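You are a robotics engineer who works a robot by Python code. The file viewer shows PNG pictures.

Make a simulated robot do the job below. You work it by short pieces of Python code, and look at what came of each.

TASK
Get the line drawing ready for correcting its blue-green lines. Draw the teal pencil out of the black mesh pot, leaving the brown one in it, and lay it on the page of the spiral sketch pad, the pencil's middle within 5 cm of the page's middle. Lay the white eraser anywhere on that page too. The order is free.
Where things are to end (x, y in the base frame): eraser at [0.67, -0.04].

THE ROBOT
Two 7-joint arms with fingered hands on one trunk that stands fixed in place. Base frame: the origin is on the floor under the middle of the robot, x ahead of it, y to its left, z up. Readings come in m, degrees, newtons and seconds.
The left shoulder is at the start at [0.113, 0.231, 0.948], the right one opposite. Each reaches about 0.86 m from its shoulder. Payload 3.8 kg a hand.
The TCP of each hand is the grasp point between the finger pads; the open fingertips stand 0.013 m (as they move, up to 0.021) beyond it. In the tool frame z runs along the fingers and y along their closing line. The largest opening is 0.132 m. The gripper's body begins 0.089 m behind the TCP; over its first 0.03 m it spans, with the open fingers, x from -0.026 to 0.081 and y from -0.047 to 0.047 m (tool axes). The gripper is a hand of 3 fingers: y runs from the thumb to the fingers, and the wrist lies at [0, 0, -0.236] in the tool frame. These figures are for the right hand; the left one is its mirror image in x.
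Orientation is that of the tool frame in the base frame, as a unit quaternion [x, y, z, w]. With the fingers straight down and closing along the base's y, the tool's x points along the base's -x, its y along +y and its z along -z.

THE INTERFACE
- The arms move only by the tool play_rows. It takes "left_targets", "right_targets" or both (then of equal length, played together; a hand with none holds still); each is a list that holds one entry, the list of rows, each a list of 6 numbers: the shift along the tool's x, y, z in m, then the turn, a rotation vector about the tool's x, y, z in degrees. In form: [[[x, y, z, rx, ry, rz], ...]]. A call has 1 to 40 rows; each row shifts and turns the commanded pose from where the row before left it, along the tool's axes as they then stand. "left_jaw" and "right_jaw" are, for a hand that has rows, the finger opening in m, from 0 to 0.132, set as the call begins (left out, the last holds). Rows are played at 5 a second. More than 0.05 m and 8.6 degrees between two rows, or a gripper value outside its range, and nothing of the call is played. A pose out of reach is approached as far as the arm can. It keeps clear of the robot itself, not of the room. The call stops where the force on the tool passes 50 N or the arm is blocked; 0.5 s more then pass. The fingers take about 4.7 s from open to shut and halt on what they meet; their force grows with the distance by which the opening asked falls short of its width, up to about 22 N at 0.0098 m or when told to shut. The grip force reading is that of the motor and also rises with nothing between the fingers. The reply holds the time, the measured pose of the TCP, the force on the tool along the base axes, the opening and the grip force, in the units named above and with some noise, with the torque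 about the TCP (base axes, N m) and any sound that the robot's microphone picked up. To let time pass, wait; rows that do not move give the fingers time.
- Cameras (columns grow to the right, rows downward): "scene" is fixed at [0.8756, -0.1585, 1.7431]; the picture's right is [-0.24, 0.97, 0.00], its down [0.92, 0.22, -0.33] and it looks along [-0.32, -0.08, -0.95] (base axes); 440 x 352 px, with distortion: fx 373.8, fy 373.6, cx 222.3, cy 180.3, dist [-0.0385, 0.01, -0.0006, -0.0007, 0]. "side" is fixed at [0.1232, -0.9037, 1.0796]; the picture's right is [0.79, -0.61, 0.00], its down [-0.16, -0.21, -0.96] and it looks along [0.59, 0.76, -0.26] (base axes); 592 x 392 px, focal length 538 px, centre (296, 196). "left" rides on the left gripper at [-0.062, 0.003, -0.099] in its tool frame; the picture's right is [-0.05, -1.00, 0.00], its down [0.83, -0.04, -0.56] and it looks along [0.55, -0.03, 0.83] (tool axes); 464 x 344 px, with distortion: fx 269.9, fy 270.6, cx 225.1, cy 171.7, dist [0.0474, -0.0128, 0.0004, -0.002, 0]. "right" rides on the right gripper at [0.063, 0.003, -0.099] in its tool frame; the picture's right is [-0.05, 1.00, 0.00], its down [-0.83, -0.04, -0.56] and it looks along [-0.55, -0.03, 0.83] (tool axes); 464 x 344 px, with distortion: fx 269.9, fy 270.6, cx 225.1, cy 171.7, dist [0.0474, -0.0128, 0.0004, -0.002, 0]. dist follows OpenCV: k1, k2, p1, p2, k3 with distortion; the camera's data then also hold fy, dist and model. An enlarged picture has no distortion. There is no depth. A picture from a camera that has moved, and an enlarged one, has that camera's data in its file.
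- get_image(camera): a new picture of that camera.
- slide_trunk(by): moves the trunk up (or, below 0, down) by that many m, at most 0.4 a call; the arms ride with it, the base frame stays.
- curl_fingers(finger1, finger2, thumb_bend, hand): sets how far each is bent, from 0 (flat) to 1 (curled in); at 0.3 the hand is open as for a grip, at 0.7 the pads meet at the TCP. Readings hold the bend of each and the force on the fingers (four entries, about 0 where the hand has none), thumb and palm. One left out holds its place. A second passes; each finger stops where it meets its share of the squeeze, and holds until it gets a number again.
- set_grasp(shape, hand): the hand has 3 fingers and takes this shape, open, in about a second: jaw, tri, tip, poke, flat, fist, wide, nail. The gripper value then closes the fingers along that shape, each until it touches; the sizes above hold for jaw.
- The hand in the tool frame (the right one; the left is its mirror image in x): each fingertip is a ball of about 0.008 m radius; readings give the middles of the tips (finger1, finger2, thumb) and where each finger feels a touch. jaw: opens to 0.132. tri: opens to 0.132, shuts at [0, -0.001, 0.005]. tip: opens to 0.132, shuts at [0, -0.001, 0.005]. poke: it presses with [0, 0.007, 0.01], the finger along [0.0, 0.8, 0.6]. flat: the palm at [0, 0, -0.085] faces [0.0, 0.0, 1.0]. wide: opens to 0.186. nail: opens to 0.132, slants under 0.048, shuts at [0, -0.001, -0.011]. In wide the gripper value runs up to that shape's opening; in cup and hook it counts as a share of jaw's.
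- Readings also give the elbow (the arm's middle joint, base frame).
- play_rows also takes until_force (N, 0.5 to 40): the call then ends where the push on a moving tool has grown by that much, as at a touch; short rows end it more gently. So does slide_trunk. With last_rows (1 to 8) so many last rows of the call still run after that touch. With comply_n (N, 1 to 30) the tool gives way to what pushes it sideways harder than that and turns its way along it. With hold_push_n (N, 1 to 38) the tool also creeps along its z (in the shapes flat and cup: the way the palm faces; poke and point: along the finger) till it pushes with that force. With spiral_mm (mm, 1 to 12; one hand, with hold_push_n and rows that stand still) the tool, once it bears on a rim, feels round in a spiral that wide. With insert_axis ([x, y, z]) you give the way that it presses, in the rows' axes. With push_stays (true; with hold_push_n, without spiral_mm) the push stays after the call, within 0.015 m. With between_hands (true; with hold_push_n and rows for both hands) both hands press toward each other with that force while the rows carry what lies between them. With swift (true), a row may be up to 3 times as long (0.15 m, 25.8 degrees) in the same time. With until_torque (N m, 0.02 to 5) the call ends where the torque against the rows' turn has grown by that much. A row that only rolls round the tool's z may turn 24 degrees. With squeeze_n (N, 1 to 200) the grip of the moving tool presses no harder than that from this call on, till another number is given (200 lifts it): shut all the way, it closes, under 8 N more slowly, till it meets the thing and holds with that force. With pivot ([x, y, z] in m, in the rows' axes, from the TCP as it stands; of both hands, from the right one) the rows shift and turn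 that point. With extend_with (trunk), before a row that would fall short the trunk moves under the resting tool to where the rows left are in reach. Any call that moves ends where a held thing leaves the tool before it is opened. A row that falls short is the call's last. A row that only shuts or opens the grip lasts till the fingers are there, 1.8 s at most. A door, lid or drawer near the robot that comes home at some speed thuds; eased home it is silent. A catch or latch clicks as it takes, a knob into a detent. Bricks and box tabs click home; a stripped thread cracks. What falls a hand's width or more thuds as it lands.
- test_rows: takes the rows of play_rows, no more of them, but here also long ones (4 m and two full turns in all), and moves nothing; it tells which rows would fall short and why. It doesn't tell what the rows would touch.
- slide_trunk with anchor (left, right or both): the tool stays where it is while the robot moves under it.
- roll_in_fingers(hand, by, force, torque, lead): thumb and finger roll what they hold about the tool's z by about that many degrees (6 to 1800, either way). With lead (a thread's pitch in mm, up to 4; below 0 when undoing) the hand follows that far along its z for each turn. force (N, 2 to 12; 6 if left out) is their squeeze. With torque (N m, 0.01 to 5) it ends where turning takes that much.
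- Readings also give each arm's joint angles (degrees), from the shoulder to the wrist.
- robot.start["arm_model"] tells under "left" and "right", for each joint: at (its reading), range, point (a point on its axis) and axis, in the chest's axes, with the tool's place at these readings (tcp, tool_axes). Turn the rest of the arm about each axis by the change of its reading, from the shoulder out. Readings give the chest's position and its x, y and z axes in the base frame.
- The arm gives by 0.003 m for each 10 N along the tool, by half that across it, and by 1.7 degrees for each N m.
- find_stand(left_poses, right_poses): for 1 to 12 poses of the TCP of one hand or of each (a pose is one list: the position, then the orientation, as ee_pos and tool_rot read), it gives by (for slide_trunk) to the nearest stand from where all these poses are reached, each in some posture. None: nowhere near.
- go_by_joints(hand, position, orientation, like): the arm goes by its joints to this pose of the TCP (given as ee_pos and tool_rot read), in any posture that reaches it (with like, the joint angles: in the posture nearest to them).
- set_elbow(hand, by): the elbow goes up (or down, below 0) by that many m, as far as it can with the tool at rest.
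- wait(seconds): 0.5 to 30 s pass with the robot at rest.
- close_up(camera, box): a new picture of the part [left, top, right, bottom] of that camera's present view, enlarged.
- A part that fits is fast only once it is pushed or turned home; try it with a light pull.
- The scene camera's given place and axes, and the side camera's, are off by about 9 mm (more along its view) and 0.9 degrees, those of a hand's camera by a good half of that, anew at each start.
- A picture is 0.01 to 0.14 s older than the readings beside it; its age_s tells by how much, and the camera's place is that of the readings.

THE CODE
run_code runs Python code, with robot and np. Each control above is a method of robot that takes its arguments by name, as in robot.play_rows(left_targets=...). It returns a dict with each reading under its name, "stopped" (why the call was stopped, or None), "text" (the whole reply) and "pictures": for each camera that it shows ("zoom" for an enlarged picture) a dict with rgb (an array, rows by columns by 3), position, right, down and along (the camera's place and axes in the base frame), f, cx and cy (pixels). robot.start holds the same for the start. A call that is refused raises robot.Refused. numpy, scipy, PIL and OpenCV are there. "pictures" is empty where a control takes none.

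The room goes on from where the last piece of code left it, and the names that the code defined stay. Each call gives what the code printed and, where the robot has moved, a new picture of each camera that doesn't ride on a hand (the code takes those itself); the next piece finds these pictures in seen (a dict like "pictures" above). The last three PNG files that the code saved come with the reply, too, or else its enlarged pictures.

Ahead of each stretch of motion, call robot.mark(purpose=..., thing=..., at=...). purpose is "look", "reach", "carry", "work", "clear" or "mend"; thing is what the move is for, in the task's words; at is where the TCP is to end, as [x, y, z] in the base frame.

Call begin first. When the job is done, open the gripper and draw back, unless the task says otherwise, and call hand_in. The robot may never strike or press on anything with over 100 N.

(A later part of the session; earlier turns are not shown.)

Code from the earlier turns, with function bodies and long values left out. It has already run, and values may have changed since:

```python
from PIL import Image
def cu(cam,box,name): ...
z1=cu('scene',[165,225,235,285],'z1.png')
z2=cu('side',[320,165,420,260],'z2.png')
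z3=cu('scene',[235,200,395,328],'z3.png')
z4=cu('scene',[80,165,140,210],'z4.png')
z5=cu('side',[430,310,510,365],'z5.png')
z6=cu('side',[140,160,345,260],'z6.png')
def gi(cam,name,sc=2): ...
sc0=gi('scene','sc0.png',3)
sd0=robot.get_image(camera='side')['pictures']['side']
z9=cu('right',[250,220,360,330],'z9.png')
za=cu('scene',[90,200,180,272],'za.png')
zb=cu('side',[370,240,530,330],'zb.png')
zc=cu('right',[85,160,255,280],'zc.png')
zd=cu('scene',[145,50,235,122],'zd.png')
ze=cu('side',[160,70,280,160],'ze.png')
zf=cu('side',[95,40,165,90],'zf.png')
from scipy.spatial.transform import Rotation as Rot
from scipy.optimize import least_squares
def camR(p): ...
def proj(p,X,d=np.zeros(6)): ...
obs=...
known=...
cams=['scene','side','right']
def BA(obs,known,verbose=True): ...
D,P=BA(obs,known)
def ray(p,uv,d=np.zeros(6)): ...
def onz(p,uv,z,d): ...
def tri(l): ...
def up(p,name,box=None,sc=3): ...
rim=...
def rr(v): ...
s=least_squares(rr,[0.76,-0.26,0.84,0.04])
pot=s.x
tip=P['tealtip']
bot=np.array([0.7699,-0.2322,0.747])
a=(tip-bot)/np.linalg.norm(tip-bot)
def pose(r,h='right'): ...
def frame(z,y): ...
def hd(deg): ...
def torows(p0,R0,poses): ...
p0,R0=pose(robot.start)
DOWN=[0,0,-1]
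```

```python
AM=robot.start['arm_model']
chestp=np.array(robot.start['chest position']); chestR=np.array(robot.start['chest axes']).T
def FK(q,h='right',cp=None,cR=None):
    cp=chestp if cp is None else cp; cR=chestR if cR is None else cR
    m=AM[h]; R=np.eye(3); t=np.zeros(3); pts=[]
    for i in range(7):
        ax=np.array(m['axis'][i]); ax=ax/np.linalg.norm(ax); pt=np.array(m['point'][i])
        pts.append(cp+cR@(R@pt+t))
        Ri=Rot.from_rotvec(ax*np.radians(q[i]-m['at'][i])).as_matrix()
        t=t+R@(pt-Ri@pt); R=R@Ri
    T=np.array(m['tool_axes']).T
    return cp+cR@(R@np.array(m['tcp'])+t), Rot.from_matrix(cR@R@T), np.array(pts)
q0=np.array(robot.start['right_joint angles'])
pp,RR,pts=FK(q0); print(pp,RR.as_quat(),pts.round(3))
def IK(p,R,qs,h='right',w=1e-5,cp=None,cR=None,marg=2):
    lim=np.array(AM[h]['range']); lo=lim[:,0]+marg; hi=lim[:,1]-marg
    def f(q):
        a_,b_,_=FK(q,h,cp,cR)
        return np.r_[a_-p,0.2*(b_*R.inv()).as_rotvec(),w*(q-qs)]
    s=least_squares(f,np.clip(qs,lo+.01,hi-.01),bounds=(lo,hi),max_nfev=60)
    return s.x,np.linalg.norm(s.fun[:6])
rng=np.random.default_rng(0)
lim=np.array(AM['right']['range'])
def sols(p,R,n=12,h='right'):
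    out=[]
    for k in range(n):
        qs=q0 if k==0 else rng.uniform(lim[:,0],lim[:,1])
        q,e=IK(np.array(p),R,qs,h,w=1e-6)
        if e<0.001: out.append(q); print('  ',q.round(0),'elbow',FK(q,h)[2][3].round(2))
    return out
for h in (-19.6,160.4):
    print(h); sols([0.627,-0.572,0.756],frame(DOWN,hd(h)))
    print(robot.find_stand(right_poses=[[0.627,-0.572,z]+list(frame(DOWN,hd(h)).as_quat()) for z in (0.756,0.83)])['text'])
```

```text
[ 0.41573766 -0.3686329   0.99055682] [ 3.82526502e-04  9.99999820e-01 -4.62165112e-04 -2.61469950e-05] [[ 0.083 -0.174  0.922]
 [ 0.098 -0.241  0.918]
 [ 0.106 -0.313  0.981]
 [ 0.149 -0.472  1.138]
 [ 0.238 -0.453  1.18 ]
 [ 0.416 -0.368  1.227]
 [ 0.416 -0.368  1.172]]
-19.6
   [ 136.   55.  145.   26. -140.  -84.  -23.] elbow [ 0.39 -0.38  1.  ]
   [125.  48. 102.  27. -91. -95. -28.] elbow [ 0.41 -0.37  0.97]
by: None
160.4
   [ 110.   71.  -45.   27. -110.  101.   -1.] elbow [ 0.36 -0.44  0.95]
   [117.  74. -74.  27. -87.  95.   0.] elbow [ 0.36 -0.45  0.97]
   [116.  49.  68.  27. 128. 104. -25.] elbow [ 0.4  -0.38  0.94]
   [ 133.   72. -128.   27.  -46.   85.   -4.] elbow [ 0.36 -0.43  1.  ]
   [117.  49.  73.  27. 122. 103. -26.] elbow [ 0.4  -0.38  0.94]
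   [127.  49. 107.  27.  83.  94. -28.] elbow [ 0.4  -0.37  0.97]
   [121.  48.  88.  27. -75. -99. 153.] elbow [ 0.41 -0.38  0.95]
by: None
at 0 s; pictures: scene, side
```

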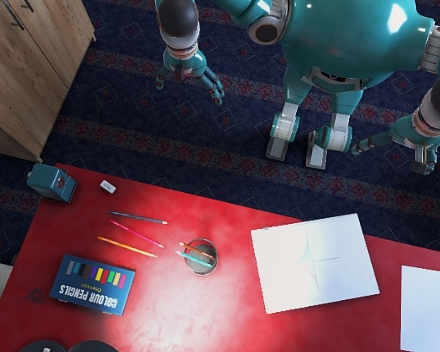

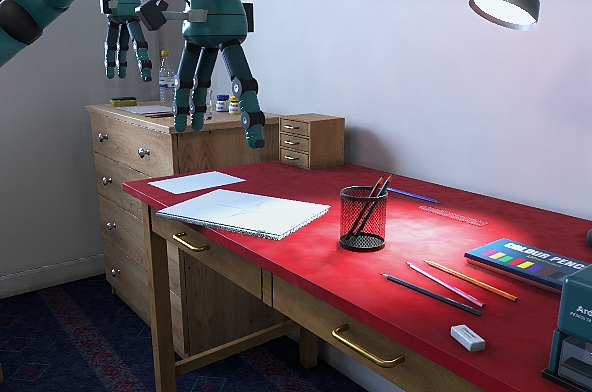

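```python
def PQ(p,R): return [float(x) for x in list(p)+list(R.as_quat())]
def tiltz(head,t): return hd(head)*np.sin(np.radians(t))+np.array(DOWN)*np.cos(np.radians(t))
for h in (160.4,70.4):
  for t in (0,5,10,20,30):
    R=frame(tiltz(-19.6,t),hd(h))
    print(h,t,[robot.find_stand(right_poses=[PQ([0.627,-0.572,z],R)])['text'] for z in (0.756,0.80,0.85)], robot.test_rows(right_targets=[torows(p0,R0,[([0.62,-0.57,0.81],R),([0.627,-0.572,0.756],R)])])['text'].split('\n')[0])
for t in (10,20,30):
    R=frame(tiltz(-109.6,t),hd(160.4))
    print('side',t,[robot.find_stand(right_poses=[PQ([0.627,-0.572,z],R)])['text'] for z in (0.756,0.80,0.85)], robot.test_rows(right_targets=[torows(p0,R0,[([0.62,-0.57,0.81],R),([0.627,-0.572,0.756],R)])])['text'].split('\n')[0])
for x in (0.66,0.68,0.70,0.72,0.74,0.76):
    print(x,robot.find_stand(right_poses=[PQ([x,-0.23,0.756],frame(DOWN,hd(160)))])['text'])
```

```text
160.4 0 ['by: None', 'by: None', 'by: None'] right hand would fall short: row 1, 2 (row 1: joint 2 at its end (1 is at the shoulder); short by 0.036 m and 7.0 degrees; another posture of the arm reaches the last pose; with extend_with the robot looks for a place from which the rows are in reach)
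160.4 5 ['by: None', 'by: None', 'by: None'] right hand would fall short: row 1 (row 1: joint 2 at its end (1 is at the shoulder); short by 0.007 m and 2.0 degrees; another posture of the arm reaches the last pose; with extend_with the robot looks for a place from which the rows are in reach)
160.4 10 ['by: 0.0', 'by: None', 'by: None'] every row is in reach
160.4 20 ['by: 0.0', 'by: 0.0', 'by: 0.0'] every row is in reach
160.4 30 ['by: 0.0', 'by: 0.0', 'by: 0.0'] every row is in reach
70.4 0 ['by: None', 'by: None', 'by: None'] right hand would fall short: row 1, 2 (row 1: joint 2 at its end (1 is at the shoulder); short by 0.034 m and 2.0 degrees; another posture of the arm reaches the last pose; with extend_with the robot looks for a place from which the rows are in reach)
70.4 5 ['by: None', 'by: None', 'by: None'] right hand would fall short: row 1, 2 (row 1: joint 2 at its end (1 is at the shoulder); short by 0.008 m and 0.0 degrees; another posture of the arm reaches the last pose; with extend_with the robot looks for a place from which the rows are in reach)
70.4 10 ['by: 0.0', 'by: None', 'by: None'] every row is in reach
70.4 20 ['by: 0.0', 'by: 0.0', 'by: 0.0'] every row is in reach
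70.4 30 ['by: 0.0', 'by: 0.0', 'by: 0.0'] every row is in reach
side 10 ['by: None', 'by: None', 'by: None'] right hand would fall short: row 1, 2 (row 1: joint 2 at its end (1 is at the shoulder); short by 0.035 m and 7.0 degrees; another posture of the arm reaches the last pose; with extend_with the robot looks for a place from which the rows are in reach)
side 20 ['by: None', 'by: None', 'by: None'] right hand would fall short: row 1, 2 (row 1: joint 2 at its end (1 is at the shoulder); short by 0.034 m and 7.0 degrees; another posture of the arm reaches the last pose; with extend_with the robot looks for a place from which the rows are in reach)
side 30 ['by: None', 'by: None', 'by: None'] right hand would fall short: row 1, 2 (row 1: joint 2 at its end (1 is at the shoulder); short by 0.048 m and 10.0 degrees; another posture of the arm reaches the last pose; with extend_with the robot looks for a place from which the rows are in reach)
0.66 by: 0.0
0.68 by: 0.0
0.7 by: None
0.72 by: None
0.74 by: None
0.76 by: None
at 0 s; pictures: scene, side
```

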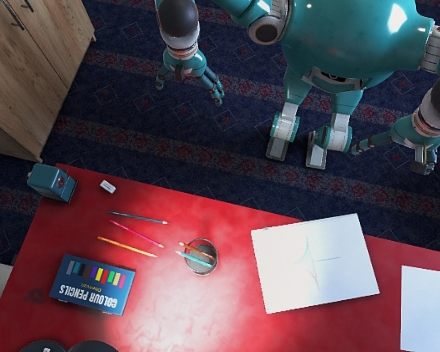

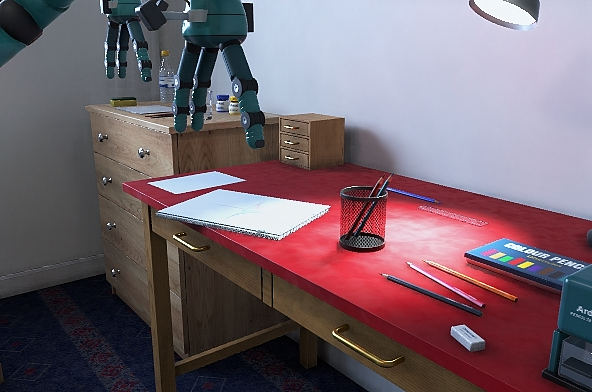

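```python
qe=np.array([117,74,-74,27,-87,95,0.])
e=np.array([1.,0,0]); n=np.cross(a,e); n/=np.linalg.norm(n); print(n)
def show(name,p,R,qs):
    q,er=IK(np.array(p),R,qs); print(name,q.round(0),'err',round(er,4),'elbow',FK(q)[2][3].round(2),'wrist',FK(q)[2][5].round(2)); return q
for h in (130,160,190,203):
    for t in (0,5): q1=show(f'erplace {h} {t}',[0.67,-0.04,0.76],frame(tiltz(20,t),hd(h)),qe)
G=tip-0.032*a; print(G)
for dl in (0,10,20):
    z=np.cos(np.radians(dl))*e-np.sin(np.radians(dl))*a
    q2=show(f'pen {dl}',G+0.008*z,frame(z,n),q1)
mid=np.array([0.697,0.025,0.76])
for bh,t in ((113,10),(113,20),(135,20),(90,10),(150,20)):
    z=tiltz(bh-90,t); x=hd(bh); show(f'pl {bh} {t}',mid-0.048*x,frame(z,np.cross(z,x)),q2)
for bh,t in ((20,0),(20,10),(0,10),(-20,10)):
    z=tiltz(bh,t); x=hd(bh); show(f'pl {bh} {t}',mid-0.048*x,frame(z,np.cross(z,x)),q1)
print('lamp',tri([('scene',sc0,(93,372)),('side',sd0,(503,12))]))
for z in (1.05,1.1,1.15,1.2): print(onz(sc0,(93,340),z,D['scene']))
print('sharpener',onz(sc0,(78,181),0.742,D['scene']),onz(sc0,(70,203),0.742,D['scene']),onz(sc0,(58,167),0.85,D['scene']))
# finger joints in the open hand (side camera, on the fingers' side plane)
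def onplane(p,uv,pt,nn,d):
    o,v=ray(p,uv,d); return o+v*np.dot(pt-o,nn)/np.dot(v,nn)
for uv,x in [((96,167),0.022),((106,52),0.023),((404,219),0.0115),((366,79),0.0125)]:
    X=onplane(ze,uv,p0+R0.apply([x,0,0]),R0.apply([1,0,0]),D['side']); print(R0.inv().apply(X-p0).round(4))
```

```text
[-0.          0.84880944  0.52869891]
erplace 130 0 [130.  32. -75.  48. -87.  95.  94.] err 0.0 elbow [ 0.44 -0.23  0.97] wrist [ 0.67 -0.04  1.  ]
erplace 130 5 [128.  37. -74.  58. -90.  91. 100.] err 0.0 elbow [ 0.44 -0.25  0.97] wrist [ 0.65 -0.05  1.  ]
erplace 160 0 [130.  32. -75.  48. -88.  95.  64.] err 0.0 elbow [ 0.44 -0.23  0.97] wrist [ 0.67 -0.04  1.  ]
erplace 160 5 [128.  37. -74.  58. -90.  91.  70.] err 0.0 elbow [ 0.44 -0.25  0.97] wrist [ 0.65 -0.05  1.  ]
erplace 190 0 [130.  32. -75.  48. -88.  95.  34.] err 0.0 elbow [ 0.44 -0.23  0.97] wrist [ 0.67 -0.04  1.  ]
erplace 190 5 [128.  37. -74.  58. -90.  91.  40.] err 0.0 elbow [ 0.44 -0.25  0.97] wrist [ 0.65 -0.05  1.  ]
erplace 203 0 [130.  32. -75.  48. -88.  95.  21.] err 0.0 elbow [ 0.44 -0.23  0.97] wrist [ 0.67 -0.04  1.  ]
erplace 203 5 [128.  37. -74.  58. -90.  91.  27.] err 0.0 elbow [ 0.44 -0.25  0.97] wrist [ 0.65 -0.05  1.  ]
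[ 0.7697581  -0.30007574  0.85597236]
pen 0 [ 91.  78. -60. 101. -13. -46.  42.] err 0.0 elbow [ 0.31 -0.49  0.9 ] wrist [ 0.54 -0.3   0.86]
pen 10 [  70.   29.   15.   99. -160.   54.  123.] err 0.0 elbow [ 0.32 -0.33  0.7 ] wrist [ 0.54 -0.32  0.89]
pen 20 [  72.   59.   -9.   96. -142.   49.  147.] err 0.0001 elbow [ 0.31 -0.46  0.79] wrist [ 0.56 -0.34  0.92]
pl 113 10 [ 133.   11.   -1.    4. -162.   90.  170.] err 0.0257 elbow [ 0.42 -0.13  0.99] wrist [ 0.7  -0.04  0.99]
pl 113 20 [ 108.   12.    3.   55. -162.  105.  170.] err 0.0426 elbow [ 0.42 -0.17  0.84] wrist [ 0.67 -0.08  0.98]
pl 135 20 [ 112.   21.  -22.   50. -136.   96.  169.] err 0.0 elbow [ 0.43 -0.2   0.87] wrist [ 0.67 -0.07  0.98]
pl 90 10 [ 132.   15.    4.    4. -162.   92.  170.] err 0.1007 elbow [ 0.42 -0.15  0.98] wrist [ 0.72 -0.08  0.99]
pl 150 20 [ 117.   19.  -19.   36. -134.   93.  149.] err 0.0 elbow [ 0.43 -0.18  0.9 ] wrist [ 0.7  -0.07  0.98]
pl 20 0 [130.  27. -74.  47. -88.  95. -61.] err 0.0 elbow [ 0.44 -0.2   0.97] wrist [0.65 0.01 1.  ]
pl 20 10 [129.  36. -75.  67. -92.  87. -51.] err 0.0 elbow [ 0.44 -0.25  0.97] wrist [ 0.61 -0.01  0.99]
pl 0 10 [131.  32. -77.  63. -94.  88. -30.] err 0.0 elbow [ 0.44 -0.22  0.97] wrist [0.61 0.03 0.99]
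pl -20 10 [133.  25. -78.  55. -94.  91. -12.] err 0.0 elbow [ 0.43 -0.18  0.97] wrist [0.61 0.06 0.99]
lamp [ 1.00177972 -0.34052303  1.1391078 ]
[ 0.97259856 -0.38272861  1.05      ]
[ 0.96558518 -0.36738495  1.1       ]
[ 0.9585718 -0.3520413  1.15     ]
[ 0.95155842 -0.33669764  1.2       ]
sharpener [ 0.62701384 -0.66602028  0.742     ] [ 0.69422562 -0.66425865  0.742     ] [ 0.62978662 -0.67792359  0.85      ]
[ 0.022   0.0647 -0.0185]
[ 0.023   0.0524 -0.0497]
[ 0.0115 -0.0735 -0.0178]
[ 0.0125 -0.0603 -0.0486]
at 0 s; pictures: none, as the robot has not moved
```

```python
zg=cu('scene',[20,150,100,214],'zg.png')
zh=cu('side',[420,260,592,392],'zh.png')
zi=cu('side',[120,0,270,100],'zi.png')
```

```text
zg.png (351, 440, 3) {'position': array([ 0.8756, -0.1585,  1.7431]), 'right': array([-0.2365,  0.9716,  0.    ]), 'down': array([ 0.9183,  0.2235, -0.3266]), 'along': array([-0.3174, -0.0772, -0.9452]), 'f': 2014.5, 'cx': 1101.0, 'cy': 165.5, 'age_s': 0.025}
zh.png (392, 592, 3) {'position': array([ 0.1232, -0.9037,  1.0796]), 'right': array([ 0.7915, -0.6112,  0.    ]), 'down': array([-0.1602, -0.2075, -0.965 ]), 'along': array([ 0.5898,  0.7638, -0.2621]), 'f': 1599.2, 'cx': -287.0, 'cy': -190.1, 'age_s': 0.053}
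zi.png (392, 592, 3) {'position': array([ 0.1232, -0.9037,  1.0796]), 'right': array([ 0.7915, -0.6112,  0.    ]), 'down': array([-0.1602, -0.2075, -0.965 ]), 'along': array([ 0.5898,  0.7638, -0.2621]), 'f': 2110.9, 'cx': 691.9, 'cy': 768.3, 'age_s': 0.053}
at 0 s; pictures: zg.png, zh.png, zi.png
```

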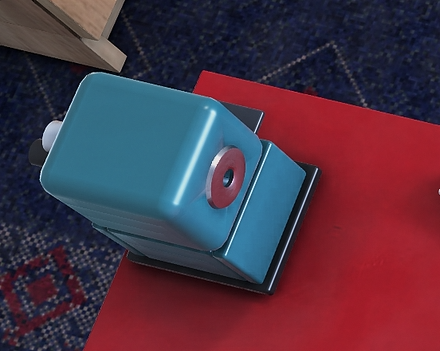

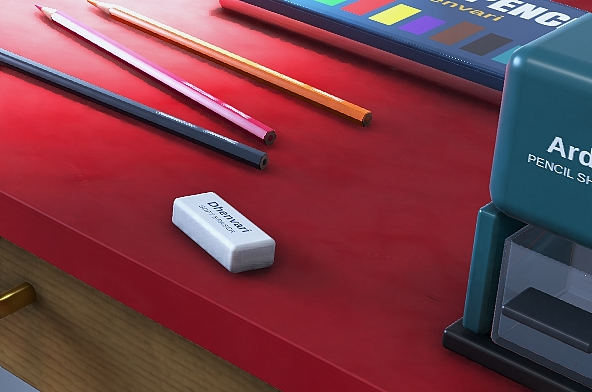

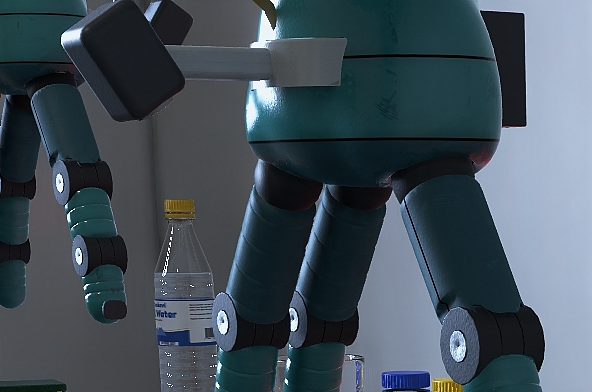

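```python
print('sharp corner',tri([('scene',zg,(218,103)),('side',zh,(516,55))]))
ER=np.array([0.6268,-0.572,0.7565]); Re=frame(DOWN,hd(160.4))
W1=np.array([0.565,-0.53,0.875]); R1=frame(tiltz(-25,5),hd(150))
for qs in ([117,74,-74,50,-87,95,0],[100,80,-50,60,-100,95,10],[110,88,-65,60,-85,95,10],[90,75,-30,60,-120,100,10]):
    q1=show('w1',W1,R1,np.array(qs,float))
    for t in np.linspace(0,1,7):
        pp,RR,pts=FK(q0+(q1-q0)*t); print('   ',pp.round(3),RR.apply([0,0,1]).round(2),pts[3].round(2))
```

```text
sharp corner [ 0.63537507 -0.67004121  0.85571561]
w1 [124.  95. -69.  68. -86. 104.  33.] err 0.0 elbow [ 0.26 -0.51  1.01] wrist [ 0.55 -0.52  1.11]
    [ 0.416 -0.369  0.991] [-0. -0. -1.] [ 0.15 -0.47  1.14]
    [ 0.43  -0.435  0.984] [ 0.09  0.06 -0.99] [ 0.14 -0.5   1.11]
    [ 0.446 -0.486  0.961] [ 0.13  0.11 -0.99] [ 0.14 -0.52  1.07]
    [ 0.468 -0.518  0.928] [ 0.14  0.13 -0.98] [ 0.16 -0.54  1.04]
    [ 0.497 -0.532  0.896] [ 0.13  0.12 -0.98] [ 0.19 -0.54  1.02]
    [ 0.531 -0.534  0.876] [ 0.1   0.07 -0.99] [ 0.23 -0.53  1.01]
    [ 0.565 -0.53   0.875] [ 0.08 -0.04 -1.  ] [ 0.26 -0.51  1.01]
w1 [108.  92. -44.  67. -94. 110.  33.] err 0.0 elbow [ 0.27 -0.51  0.99] wrist [ 0.55 -0.52  1.11]
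    [ 0.416 -0.369  0.991] [-0. -0. -1.] [ 0.15 -0.47  1.14]
    [ 0.432 -0.432  0.988] [ 0.09  0.04 -1.  ] [ 0.14 -0.5   1.1 ]
    [ 0.449 -0.483  0.969] [ 0.14  0.07 -0.99] [ 0.15 -0.52  1.07]
    [ 0.47  -0.518  0.94 ] [ 0.15  0.08 -0.99] [ 0.17 -0.54  1.04]
    [ 0.497 -0.536  0.909] [ 0.14  0.07 -0.99] [ 0.2  -0.54  1.01]
    [ 0.53  -0.539  0.885] [ 0.11  0.04 -0.99] [ 0.23 -0.53  0.99]
    [ 0.565 -0.53   0.875] [ 0.08 -0.04 -1.  ] [ 0.27 -0.51  0.99]
w1 [119.  94. -61.  68. -88. 106.  33.] err 0.0 elbow [ 0.27 -0.51  1.01] wrist [ 0.55 -0.52  1.11]
    [ 0.416 -0.369  0.991] [-0. -0. -1.] [ 0.15 -0.47  1.14]
    [ 0.43  -0.434  0.985] [ 0.09  0.05 -0.99] [ 0.14 -0.5   1.11]
    [ 0.447 -0.485  0.963] [ 0.13  0.09 -0.99] [ 0.14 -0.52  1.07]
    [ 0.468 -0.518  0.932] [ 0.15  0.11 -0.98] [ 0.16 -0.54  1.04]
    [ 0.497 -0.534  0.9  ] [ 0.13  0.11 -0.99] [ 0.19 -0.54  1.01]
    [ 0.53  -0.535  0.879] [ 0.1   0.06 -0.99] [ 0.23 -0.53  1.  ]
    [ 0.565 -0.53   0.875] [ 0.08 -0.04 -1.  ] [ 0.27 -0.51  1.01]
w1 [103.  90. -35.  67. -98. 113.  33.] err 0.0 elbow [ 0.28 -0.51  0.98] wrist [ 0.55 -0.52  1.11]
    [ 0.416 -0.369  0.991] [-0. -0. -1.] [ 0.15 -0.47  1.14]
    [ 0.433 -0.431  0.989] [ 0.09  0.03 -1.  ] [ 0.14 -0.5   1.1 ]
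    [ 0.45  -0.483  0.971] [ 0.14  0.05 -0.99] [ 0.15 -0.52  1.07]
    [ 0.471 -0.519  0.944] [ 0.16  0.06 -0.99] [ 0.17 -0.54  1.03]
    [ 0.498 -0.538  0.914] [ 0.14  0.06 -0.99] [ 0.2  -0.54  1.  ]
    [ 0.53  -0.54   0.888] [ 0.11  0.03 -0.99] [ 0.24 -0.53  0.98]
    [ 0.565 -0.53   0.875] [ 0.08 -0.04 -1.  ] [ 0.28 -0.51  0.98]
at 0 s; pictures: none, as the robot has not moved
```

```python
W1=np.array([0.585,-0.54,0.86]); R1=frame(tiltz(-25,8),hd(155))
q1=show('w1',W1,R1,np.array([117,74,-74,50,-87,95,0.]))
robot.mark(purpose='reach',thing='white eraser',at=[float(x) for x in ER])
r=robot.go_by_joints(hand='right',position=[float(x) for x in W1],orientation=[float(x) for x in R1.as_quat()],like=[float(x) for x in q1])
def rep(r):
    print('t',r['time_s'],'stopped',r['stopped'])
    for k in ['right_ee_pos','right_tool_rot','right_contact_force','right_width','right_grip_force','right_finger forces','right_fingertips','right_joint angles','right_elbow','chest position']: print(' ',k,np.array(r[k]).tolist())
    ex=[l for l in r['text'].split('\n') if not l.startswith(('left_','right_','time_s','chest','trunk')) or 'touch' in l]
    print(' ',ex)
rep(r)
h1=gi('right','h1.png')
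print(proj(h1,P['erC'],D['right']))
p,R=pose(r)
print(robot.test_rows(right_targets=[torows(p,R,[([0.62,-0.568,0.80],frame(tiltz(-20,3),hd(160.4))),(ER+[0,0,0.02],Re),(ER,Re)])])['text'])
```

```text
w1 [123.  94. -70.  66. -87.  99.  27.] err 0.0 elbow [ 0.27 -0.51  1.01] wrist [ 0.56 -0.53  1.09]
t 3.2 stopped None
  right_ee_pos [0.5866, -0.54, 0.8613]
  right_tool_rot [-0.537, 0.841, -0.059, 0.039]
  right_contact_force [-0.4, -0.5, 0.5]
  right_width 0.1317
  right_grip_force 0.0
  right_finger forces [0.1, 0.0, 0.1, 0.1, 0.1, 0.0]
  right_fingertips [[0.0126, 0.074, 0.0044], [-0.0123, 0.0735, 0.0043], [-0.0004, -0.0757, 0.0041]]
  right_joint angles [118.5, 93.7, -63.5, 66.4, -88.7, 100.0, 26.5]
  right_elbow [0.2708, -0.5078, 1.0059]
  chest position [0.0671, 0.0004, 0.9334]
  []
[182.27884583  74.98049688]
every row is in reach
right fingertips at the last pose, as now bent (base frame): [[0.551, -0.559, 0.75], [0.559, -0.536, 0.75], [0.695, -0.598, 0.751]]
at 3 s; pictures: scene, side, h1.png
```

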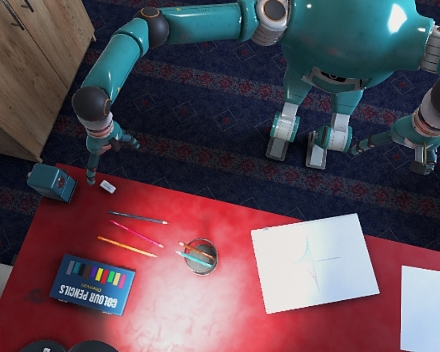

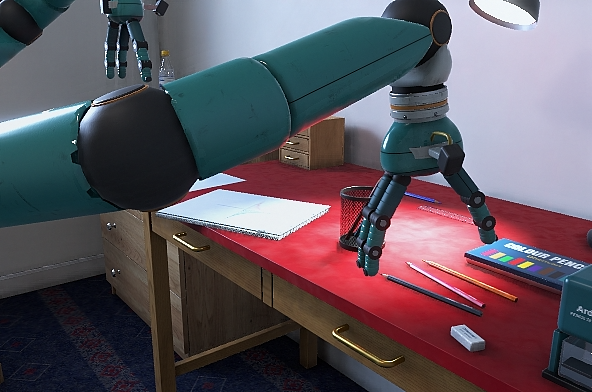

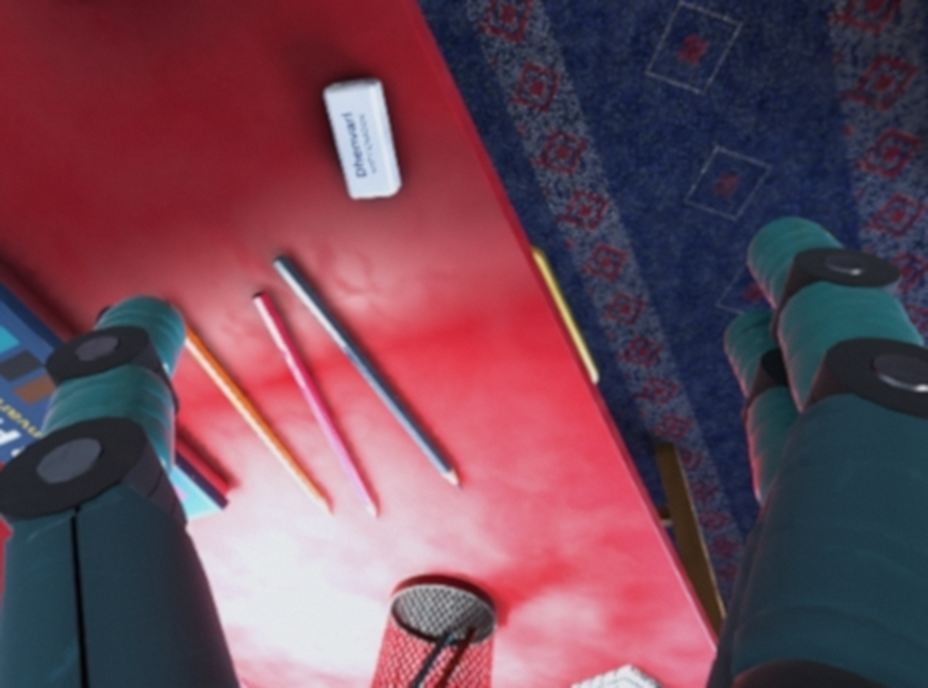

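```python
rW1=r
y1=cu('right',[110,25,270,160],'y1.png')
y2=cu('side',[345,190,510,300],'y2.png')
y3=cu('scene',[75,128,155,198],'y3.png')
def tipsW(r):
    p,R=pose(r); return [p+R.apply(t) for t in r['right_fingertips']]
for X in tipsW(r): print(X.round(4),proj(y2,X,D['side']).round(1),proj(y3,X,D['scene']).round(1),2*proj(h1,X,D['right']).round(1),2*proj(h1,X).round(1))
for k in ['erC','blackend','pinkend']: print(k,proj(y1,P[k],D['right']))
for k in ['blacktip','pinktip','ortip']: print(k,2*proj(h1,P[k],D['right']))
up(y1,'y1.png',None,2);up(y2,'y2.png',None,2);up(y3,'y3.png',None,2)
```

```text
y1.png (348, 464, 3) {'position': array([ 0.5445, -0.5915,  0.9588]), 'right': array([-0.8756,  0.4623, -0.1397]), 'down': array([0.3163, 0.7676, 0.5574]), 'along': array([ 0.365 ,  0.4439, -0.8183]), 'f': 706.2, 'cx': 322.2, 'cy': 378.2, 'age_s': 0.04}
y2.png (392, 592, 3) {'position': array([ 0.1232, -0.9037,  1.0796]), 'right': array([ 0.7915, -0.6112,  0.    ]), 'down': array([-0.1602, -0.2075, -0.965 ]), 'along': array([ 0.5898,  0.7638, -0.2621]), 'f': 1919.0, 'cx': -172.6, 'cy': 21.4, 'age_s': 0.023}
y3.png (351, 440, 3) {'position': array([ 0.8756, -0.1585,  1.7431]), 'right': array([-0.2365,  0.9716,  0.    ]), 'down': array([ 0.9183,  0.2235, -0.3266]), 'along': array([-0.3174, -0.0772, -0.9452]), 'f': 1860.0, 'cx': 756.0, 'cy': 261.7, 'age_s': 0.028}
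[ 0.5154 -0.5208  0.8465] [103.1 283.2] [292.3  68.1] [786.8 252.2] [809.2 257.6]
[ 0.5263 -0.4985  0.8467] [ 76.4 252. ] [325.7  94.9] [754.8 346.4] [772.4 357.2]
[ 0.6553 -0.5714  0.8679] [521.3 166.7] [ 97.  274.2] [139.8 333.8] [116.6 342.6]
erC [211.16935159 127.54712705]
blackend [103.11904478 269.98771643]
pinkend [ 76.81966435 317.32096928]
blacktip [465.43803901 492.03674024]
pinktip [381.38512056 522.61086911]
ortip [336.59156559 519.67199661]
at 3 s; pictures: y1.png, y2.png, y3.png
```

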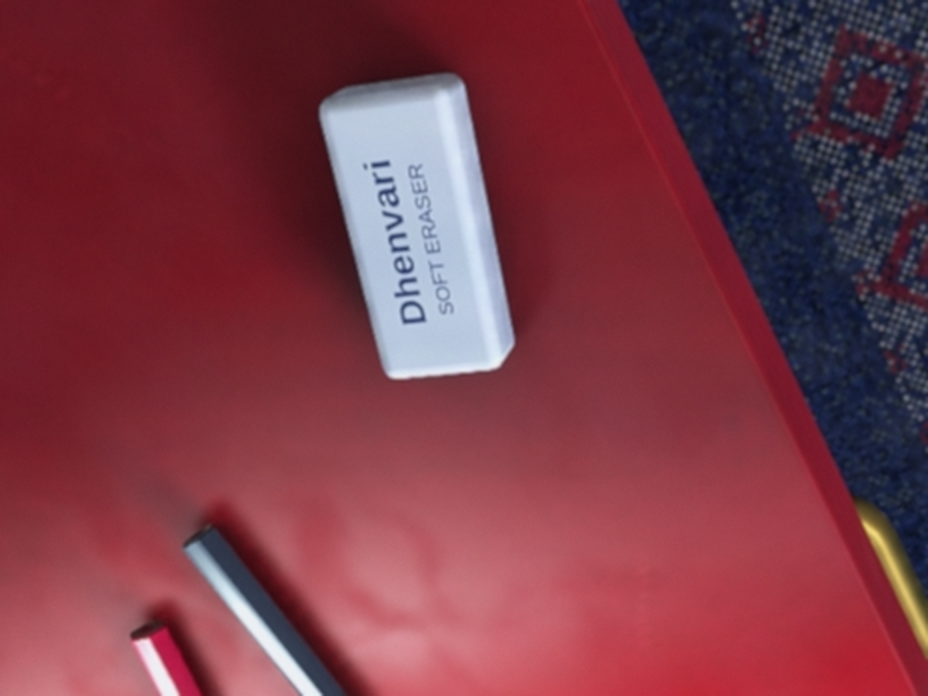

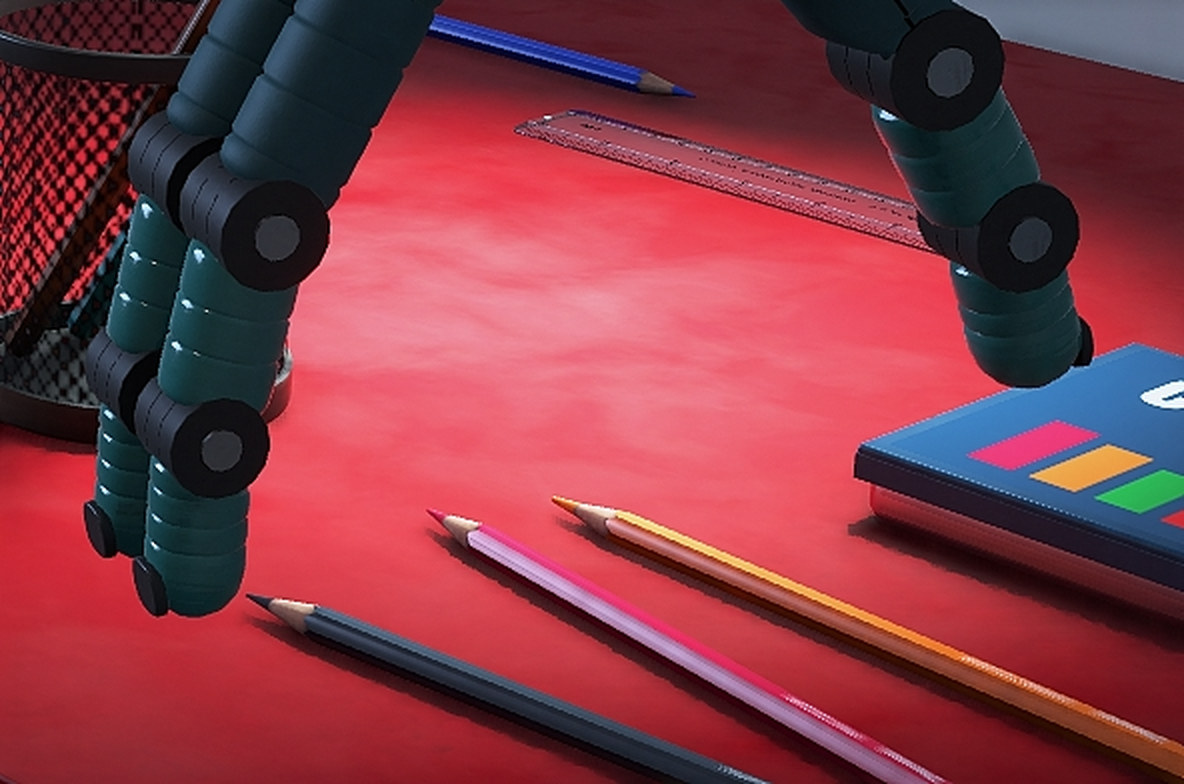

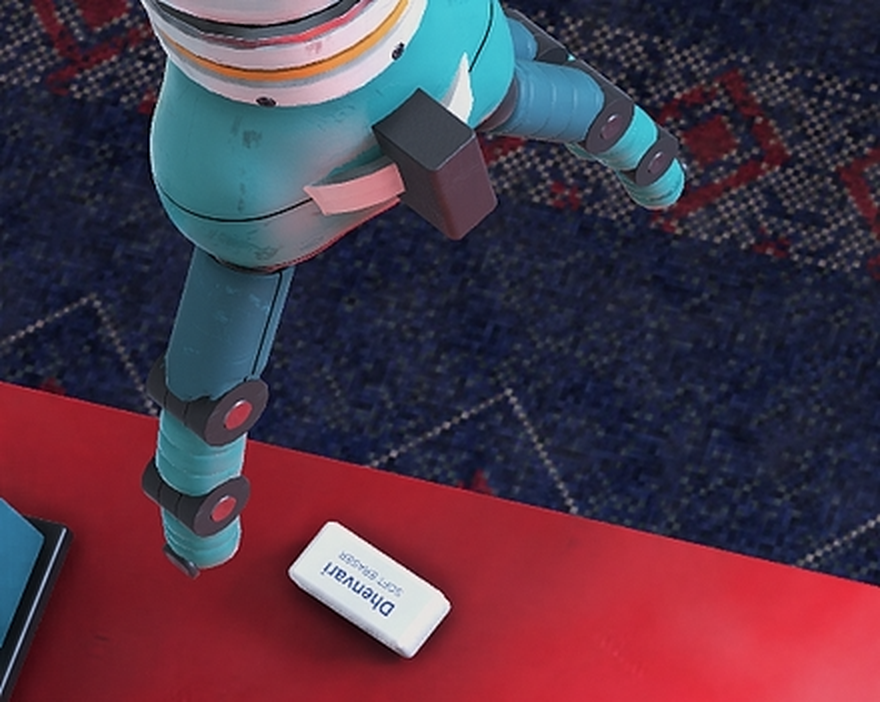

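```python
T=tipsW(rW1)
known['w1f1']=(T[0],[('side',y2,(97,283)),('right',h1,(397.5,131))])
known['w1f2']=(T[1],[('scene',y3,(328,91)),('right',h1,(381,173))])
known['w1th']=(T[2],[('side',y2,(511.5,165.5)),('scene',y3,(101.5,265.5)),('right',h1,(70.5,168.5))])
obs['erC'].append(('right',y1,(207,122)))
obs['blackend'].append(('right',y1,(99,267)))
obs['pinkend'].append(('right',y1,(73.5,315)))
obs['blacktip'].append(('right',h1,(230.5,245.5)))
D,P=BA(obs,known)
c=[onz(y1,np.array(uv)/2,P['erC'][2]-0.001,D['right']) for uv in [(319,103),(440,88),(500,370),(386,381)]]
print(np.round(c,4),np.mean(c,0)); d=(c[2]+c[3]-c[0]-c[1]); print(np.degrees(np.arctan2(d[1],d[0])))
```

```text
cost 26.19836392194243 126
scene [-10.6  -1.9  -6. ] [-0.62  0.5  -0.11]
side [-8.1  0.5 -5.3] [ 0.27 -0.14  0.03]
right [-1.5  1.2 -7.5] [ 0.25  0.03 -0.05]
tealtip [ 0.773  -0.3168  0.8818] [0.9 0.6 0.9] [[-0.9, -0.2], [-0.3, 1.0], [0.9, 0.6]]
browntip [ 0.7511 -0.3167  0.8815] [0.8 0.6 0.9] [[-0.3, -0.2], [-0.4, 1.2], [0.3, 1.1]]
blacktip [ 0.6872 -0.3735  0.7435] [0.7 0.6 1. ] [[-0.4, 0.1], [0.7, -0.7], [0.7, -0.9], [0.8, -0.5]]
pinktip [ 0.7547 -0.365   0.7433] [0.9 0.7 1.2] [[0.9, 0.4], [-0.2, -0.3], [-1.4, -0.1]]
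ortip [ 0.7828 -0.3779  0.7437] [0.9 0.7 1.2] [[-0.2, 0.3], [-0.4, -0.2], [-0.3, -0.2]]
blackend [ 0.6968 -0.5482  0.7437] [0.7 0.5 1.1] [[1.0, -0.0], [0.7, -0.4], [-0.2, -0.4], [-0.1, -0.2]]
pinkend [ 0.7194 -0.5364  0.7437] [0.7 0.6 1.1] [[1.2, -0.1], [0.6, -0.9], [0.1, -1.0], [-0.6, -0.5]]
orend [ 0.7712 -0.5533  0.7441] [0.9 0.7 1.2] [[0.8, 0.4], [0.4, -0.5], [-0.7, -0.7]]
padA [ 0.6613 -0.1509  0.7494] [1.1 1.3 1.2] [[-0.5, 0.4], [-0.4, -0.1]]
padB [0.5451 0.1227 0.7503] [1.2 2.1 1.3] [[-0.0, 0.0], [-0.0, -0.0]]
padC [0.7389 0.2068 0.7487] [1.5 2.4 1.8] [[-0.0, 0.0], [-0.0, -0.0]]
padD [ 0.8549 -0.0676  0.7495] [1.4 1.5 1.7] [[-0.3, 0.2], [-0.3, -0.0]]
erC [ 0.629  -0.5741  0.7505] [0.6 0.5 1. ] [[-1.5, -1.0], [-1.0, 1.9], [0.4, 1.3], [-0.0, 1.3]]
rf1 [[-6.0, 0.1]]
rf2 [[-2.3, -2.1], [-1.1, -1.6]]
rth [[-1.1, 3.9], [1.9, -2.8]]
lf1 [[0.8, -1.5]]
lf2 [[3.4, -1.3]]
lth [[4.0, 1.1]]
w1f1 [[0.4, -3.4], [-0.6, -3.5]]
w1f2 [[0.1, 0.5], [-0.7, 1.5]]
w1th [[1.1, -1.5], [-0.4, 4.0], [1.1, -0.7]]
[[ 0.6311 -0.5975  0.7495]
 [ 0.6136 -0.591   0.7495]
 [ 0.6272 -0.5516  0.7495]
 [ 0.6455 -0.5581  0.7495]] [ 0.62934342 -0.57453487  0.74950447]
70.42249353070272
at 3 s; pictures: none, as the robot has not moved
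```

```python
from scipy.interpolate import CubicSpline, PchipInterpolator
from scipy.spatial.transform import RotationSpline, Slerp
cmd=[W1.copy(),R1]
def ease(N,ramp=0.25):
    t=(np.arange(N*20)+.5)/(N*20); v=np.minimum(1,np.minimum(t,1-t)/ramp); v=np.sin(v*np.pi/2)
    s=np.cumsum(v)/v.sum(); return s[19::20]
def path(wps,N,start=None):
    start=cmd if start is None else start
    ps=np.array([start[0]]+[np.array(w[0],float) for w in wps]); Rs=Rot.concatenate([start[1]]+[w[1] for w in wps])
    d=[np.hypot(np.linalg.norm(ps[i+1]-ps[i]),0.2*(Rs[i].inv()*Rs[i+1]).magnitude())+1e-6 for i in range(len(wps))]
    u=np.r_[0,np.cumsum(d)]/np.sum(d); u[-1]=1
    s=np.clip(ease(N),0,1); pp=PchipInterpolator(u,ps)(s)
    rv=np.array([(Rs[i]*Rs[0].inv()).as_rotvec() for i in range(len(ps))])
    rr=PchipInterpolator(u,rv)(s)
    return [(pp[i],Rot.from_rotvec(rr[i])*Rs[0]) for i in range(N)]
def play(poses,**kw):
    rows=torows(cmd[0],cmd[1],poses)
    r=robot.play_rows(right_targets=[rows],**kw)
    if r['stopped'] is None: cmd[0],cmd[1]=np.array(poses[-1][0],float),poses[-1][1]
    else: cmd[0],cmd[1]=pose(r)
    rep(r); print('  cmd',cmd[0].round(4),'rot err',(pose(r)[1]*cmd[1].inv()).as_rotvec(degrees=True).round(2))
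    return r
def test(poses): 
    rows=np.array(torows(cmd[0],cmd[1],poses)); print('max step',np.linalg.norm(rows[:,:3],axis=1).max().round(3),np.linalg.norm(rows[:,3:],axis=1).max().round(1))
    t=robot.test_rows(right_targets=[rows.tolist()])['text']; print(t); return t.startswith('every')
ER=np.array([0.6292,-0.5743,0.758])
robot.mark(purpose='reach',thing='white eraser',at=ER.tolist())
ps=path([([0.622,-0.569,0.805],frame(tiltz(-20,2),hd(160))),([ER[0],ER[1],0.777],Re)],15)
if test(ps):
    r=play(ps,right_jaw=0.033)
    print(np.round(tipsW(r),4))
    h2=gi('right','h2.png'); y4=cu('side',[400,250,540,365],'y4.png')
```

```text
max step 0.008 1.0
every row is in reach
right fingertips at the last pose, as now bent (base frame): [[0.555, -0.561, 0.772], [0.563, -0.538, 0.772], [0.7, -0.6, 0.773]]
t 6.6 stopped None
  right_ee_pos [0.6297, -0.5751, 0.7779]
  right_tool_rot [-0.575, 0.818, 0.002, 0.002]
  right_contact_force [-0.6, -1.1, -0.5]
  right_width 0.0338
  right_grip_force 0.1
  right_finger forces [0.1, 0.1, 0.1, 0.0, 0.1, 0.0]
  right_fingertips [[0.0126, 0.0242, 0.0041], [-0.0118, 0.0246, 0.005], [-0.0005, -0.0265, 0.0046]]
  right_joint angles [119.3, 71.2, -67.8, 21.1, -94.3, 98.4, -2.8]
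  right_elbow [0.366, -0.4352, 0.9724]
  chest position [0.0671, 0.0004, 0.9334]
  ["right joints allow a turn about the tool's z of: [170.0, -170.0]"]
  cmd [ 0.6292 -0.5743  0.777 ] rot err [ 0.32 -0.06 -0.19]
[[ 0.6027 -0.5787  0.7738]
 [ 0.6106 -0.5556  0.773 ]
 [ 0.6548 -0.5836  0.7733]]
y4.png (392, 592, 3) {'position': array([ 0.1232, -0.9037,  1.0796]), 'right': array([ 0.7915, -0.6112,  0.    ]), 'down': array([-0.1602, -0.2075, -0.965 ]), 'along': array([ 0.5898,  0.7638, -0.2621]), 'f': 1835.6, 'cx': -297.1, 'cy': -184.1, 'age_s': 0.04}
at 7 s; pictures: scene, side, h2.png, y4.png
```

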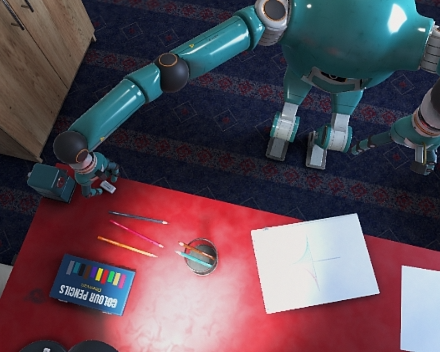

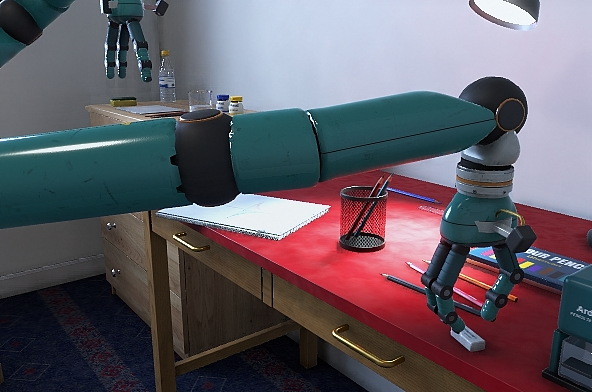

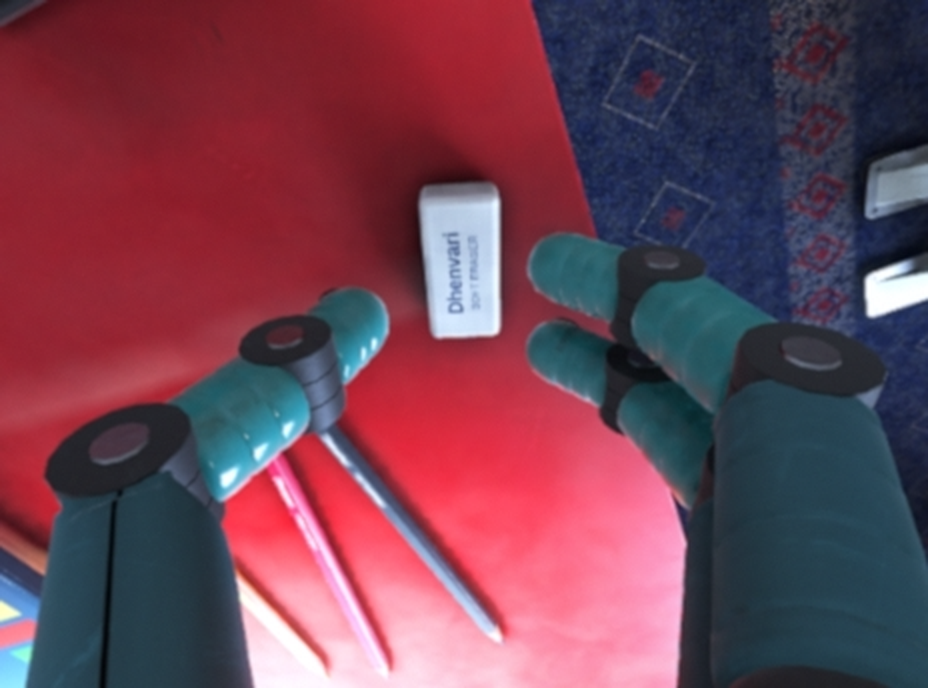

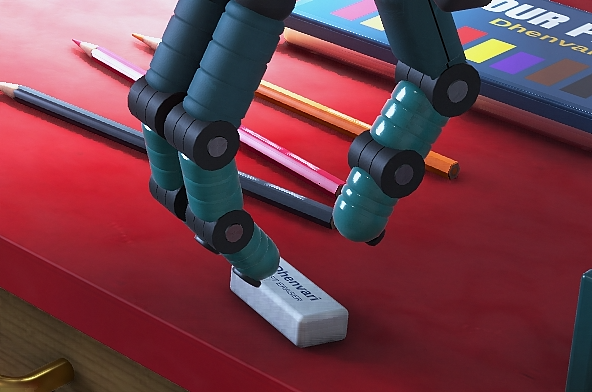

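```python
rW2=r; T=tipsW(r)
known['w2f1']=(T[0],[('side',y4,(259,259)),('right',h2,(560/2,265/2))])
known['w2f2']=(T[1],[('right',h2,(556/2,351/2))])
known['w2th']=(T[2],[('side',y4,(357,218)),('right',h2,(355/2,320/2))])
obs['erC'].append(('right',h2,(461/2,266/2)))
D,P=BA(obs,known)
p,R=pose(r)
for uv,x in [((659,258),0.022),((811,352),0.023),((286,334),0.0115),((120,443),0.0125)]:
    X=onplane(h2,np.array(uv)/2,p+R.apply([x,0,0]),R.apply([1,0,0]),D['right']); print(R.inv().apply(X-p).round(4))
for uv,x in [((234,234),0.022),((217,147),0.023),((404,175),0.0115),((457,92),0.0125)]:
    X=onplane(y4,np.array(uv),p+R.apply([x,0,0]),R.apply([1,0,0]),D['side']); print(R.inv().apply(X-p).round(4))
print('eraser in tool',R.inv().apply(P['erC']-p))
```

```text
cost 33.96940036726217 138
scene [-10.1  -1.9  -6.5] [-0.61  0.55 -0.17]
side [-8.6  0.8 -5.7] [ 0.23 -0.19  0.1 ]
right [-2.3  0.9 -8.2] [ 0.32 -0.01 -0.06]
tealtip [ 0.7732 -0.3171  0.8824] [0.8 0.6 0.8] [[-1.0, -0.3], [-0.2, 0.9], [1.0, 0.5]]
browntip [ 0.7513 -0.317   0.8821] [0.8 0.6 0.8] [[-0.4, -0.2], [-0.3, 1.1], [0.4, 1.0]]
blacktip [ 0.6874 -0.3739  0.744 ] [0.7 0.6 0.9] [[-0.4, 0.2], [0.6, -0.7], [0.7, -0.8], [0.9, -0.7]]
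pinktip [ 0.755  -0.3655  0.7438] [0.8 0.7 1. ] [[0.9, 0.4], [-0.3, -0.3], [-1.5, -0.1]]
ortip [ 0.7831 -0.3784  0.7443] [0.8 0.7 1. ] [[-0.2, 0.4], [-0.5, -0.2], [-0.4, -0.2]]
blackend [ 0.6969 -0.5487  0.7443] [0.6 0.5 0.9] [[0.9, 0.0], [0.7, -0.4], [-0.2, -0.2], [0.1, -0.3]]
pinkend [ 0.7195 -0.5369  0.7443] [0.7 0.5 0.9] [[1.2, 0.0], [0.6, -0.9], [0.1, -0.8], [-0.5, -0.6]]
orend [ 0.7713 -0.5538  0.7448] [0.8 0.6 1. ] [[0.7, 0.4], [0.3, -0.5], [-0.8, -0.6]]
padA [ 0.6617 -0.1513  0.7497] [1.  1.3 1.1] [[-0.5, 0.4], [-0.4, -0.1]]
padB [0.5456 0.1225 0.7503] [1.2 2.  1.3] [[0.0, -0.0], [0.0, 0.0]]
padC [0.7395 0.2064 0.749 ] [1.5 2.2 1.7] [[0.1, -0.1], [0.1, 0.0]]
padD [ 0.8553 -0.0681  0.7501] [1.3 1.4 1.6] [[-0.2, 0.2], [-0.3, -0.0]]
erC [ 0.6289 -0.5747  0.751 ] [0.5 0.4 0.7] [[-1.7, -1.4], [-1.1, 2.5], [0.2, 1.3], [0.8, 0.5], [-1.4, 1.9]]
rf1 [[-5.8, 0.1]]
rf2 [[-2.2, -2.0], [-1.0, -1.6]]
rth [[-0.9, 4.2], [2.0, -2.3]]
lf1 [[0.4, -1.7]]
lf2 [[3.0, -1.3]]
lth [[3.9, 1.3]]
w1f1 [[-0.4, -3.0], [-0.2, -3.0]]
w1f2 [[0.7, 0.9], [-0.3, 1.7]]
w1th [[-0.1, -0.3], [0.7, 4.4], [3.2, -0.4]]
w2f1 [[-0.3, -3.7], [0.9, -3.0]]
w2f2 [[0.2, -1.9]]
w2th [[3.7, -0.9], [-4.8, -0.7]]
[ 0.022   0.0373 -0.0171]
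[ 0.023   0.0463 -0.0486]
[ 0.0115 -0.0318 -0.0202]
[ 0.0125 -0.0479 -0.049 ]
[ 0.022   0.0416 -0.0116]
[ 0.023   0.0517 -0.0447]
[ 0.0115 -0.0325 -0.0165]
[ 0.0125 -0.0496 -0.0456]
eraser in tool [-7.72893284e-06  8.34852250e-04  2.68945412e-02]
at 7 s; pictures: none, as the robot has not moved
```

```python
ER=np.array([0.6284,-0.5740,0.7538])
robot.mark(purpose='reach',thing='white eraser',at=ER.tolist())
r=play(path([(ER,Re)],6),until_force=3)
print(np.round(tipsW(r),4))
if r['right_ee_pos'][2]<0.7565:
    r=play([(cmd[0],cmd[1])],right_jaw=0.0,squeeze_n=8)
    h3=gi('right','h3.png'); y5=cu('side',[410,280,530,365],'y5.png')
```

```text
t 8.1 stopped None
  right_ee_pos [0.6289, -0.5731, 0.7547]
  right_tool_rot [-0.575, 0.818, 0.001, 0.001]
  right_contact_force [-0.1, 0.3, 1.7]
  right_width 0.0338
  right_grip_force 0.1
  right_finger forces [0.6, 0.1, 0.0, 0.0, 0.1, 0.0]
  right_fingertips [[0.0126, 0.0242, 0.0041], [-0.0118, 0.0246, 0.005], [-0.0005, -0.0265, 0.0046]]
  right_joint angles [115.3, 72.7, -66.8, 25.6, -92.6, 96.2, -0.5]
  right_elbow [0.36, -0.4468, 0.9598]
  chest position [0.0671, 0.0004, 0.9334]
  ['right_touch: [[0.0139, 0.0239, 0.0135], -, -]', "right joints allow a turn about the tool's z of: [170.0, -170.0]"]
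  cmd [ 0.6284 -0.574   0.7538] rot err [ 0.16 -0.03 -0.19]
[[ 0.6019 -0.5768  0.7506]
 [ 0.6098 -0.5537  0.7497]
 [ 0.654  -0.5816  0.7501]]
t 9.5 stopped None
  right_ee_pos [0.6289, -0.5732, 0.7545]
  right_tool_rot [-0.575, 0.818, 0.001, 0.001]
  right_contact_force [1.2, 0.0, 0.8]
  right_width 0.0179
  right_grip_force 8.4
  right_finger forces [2.8, 4.0, 0.0, 0.0, 6.2, 0.0]
  right_fingertips [[0.0117, 0.0161, 0.005], [-0.012, 0.0153, 0.0051], [-0.0005, -0.0167, 0.005]]
  right_joint angles [115.3, 72.7, -66.8, 25.6, -92.6, 96.1, -0.5]
  right_elbow [0.36, -0.4468, 0.9598]
  chest position [0.0671, 0.0004, 0.9333]
  ['right_touch: [[0.0121, 0.0101, 0.0049], [-0.0109, 0.0098, 0.0065], [0.0, -0.0105, 0.0047]]', "right joints allow a turn about the tool's z of: [170.0, -170.0]"]
  cmd [ 0.6284 -0.574   0.7538] rot err [ 0.16 -0.03 -0.19]
y5.png (392, 592, 3) {'position': array([ 0.1232, -0.9037,  1.0796]), 'right': array([ 0.7915, -0.6112,  0.    ]), 'down': array([-0.1602, -0.2075, -0.965 ]), 'along': array([ 0.5898,  0.7638, -0.2621]), 'f': 2483.5, 'cx': -506.4, 'cy': -387.4, 'age_s': 0.035}
at 10 s; pictures: scene, side, h3.png, y5.png
```

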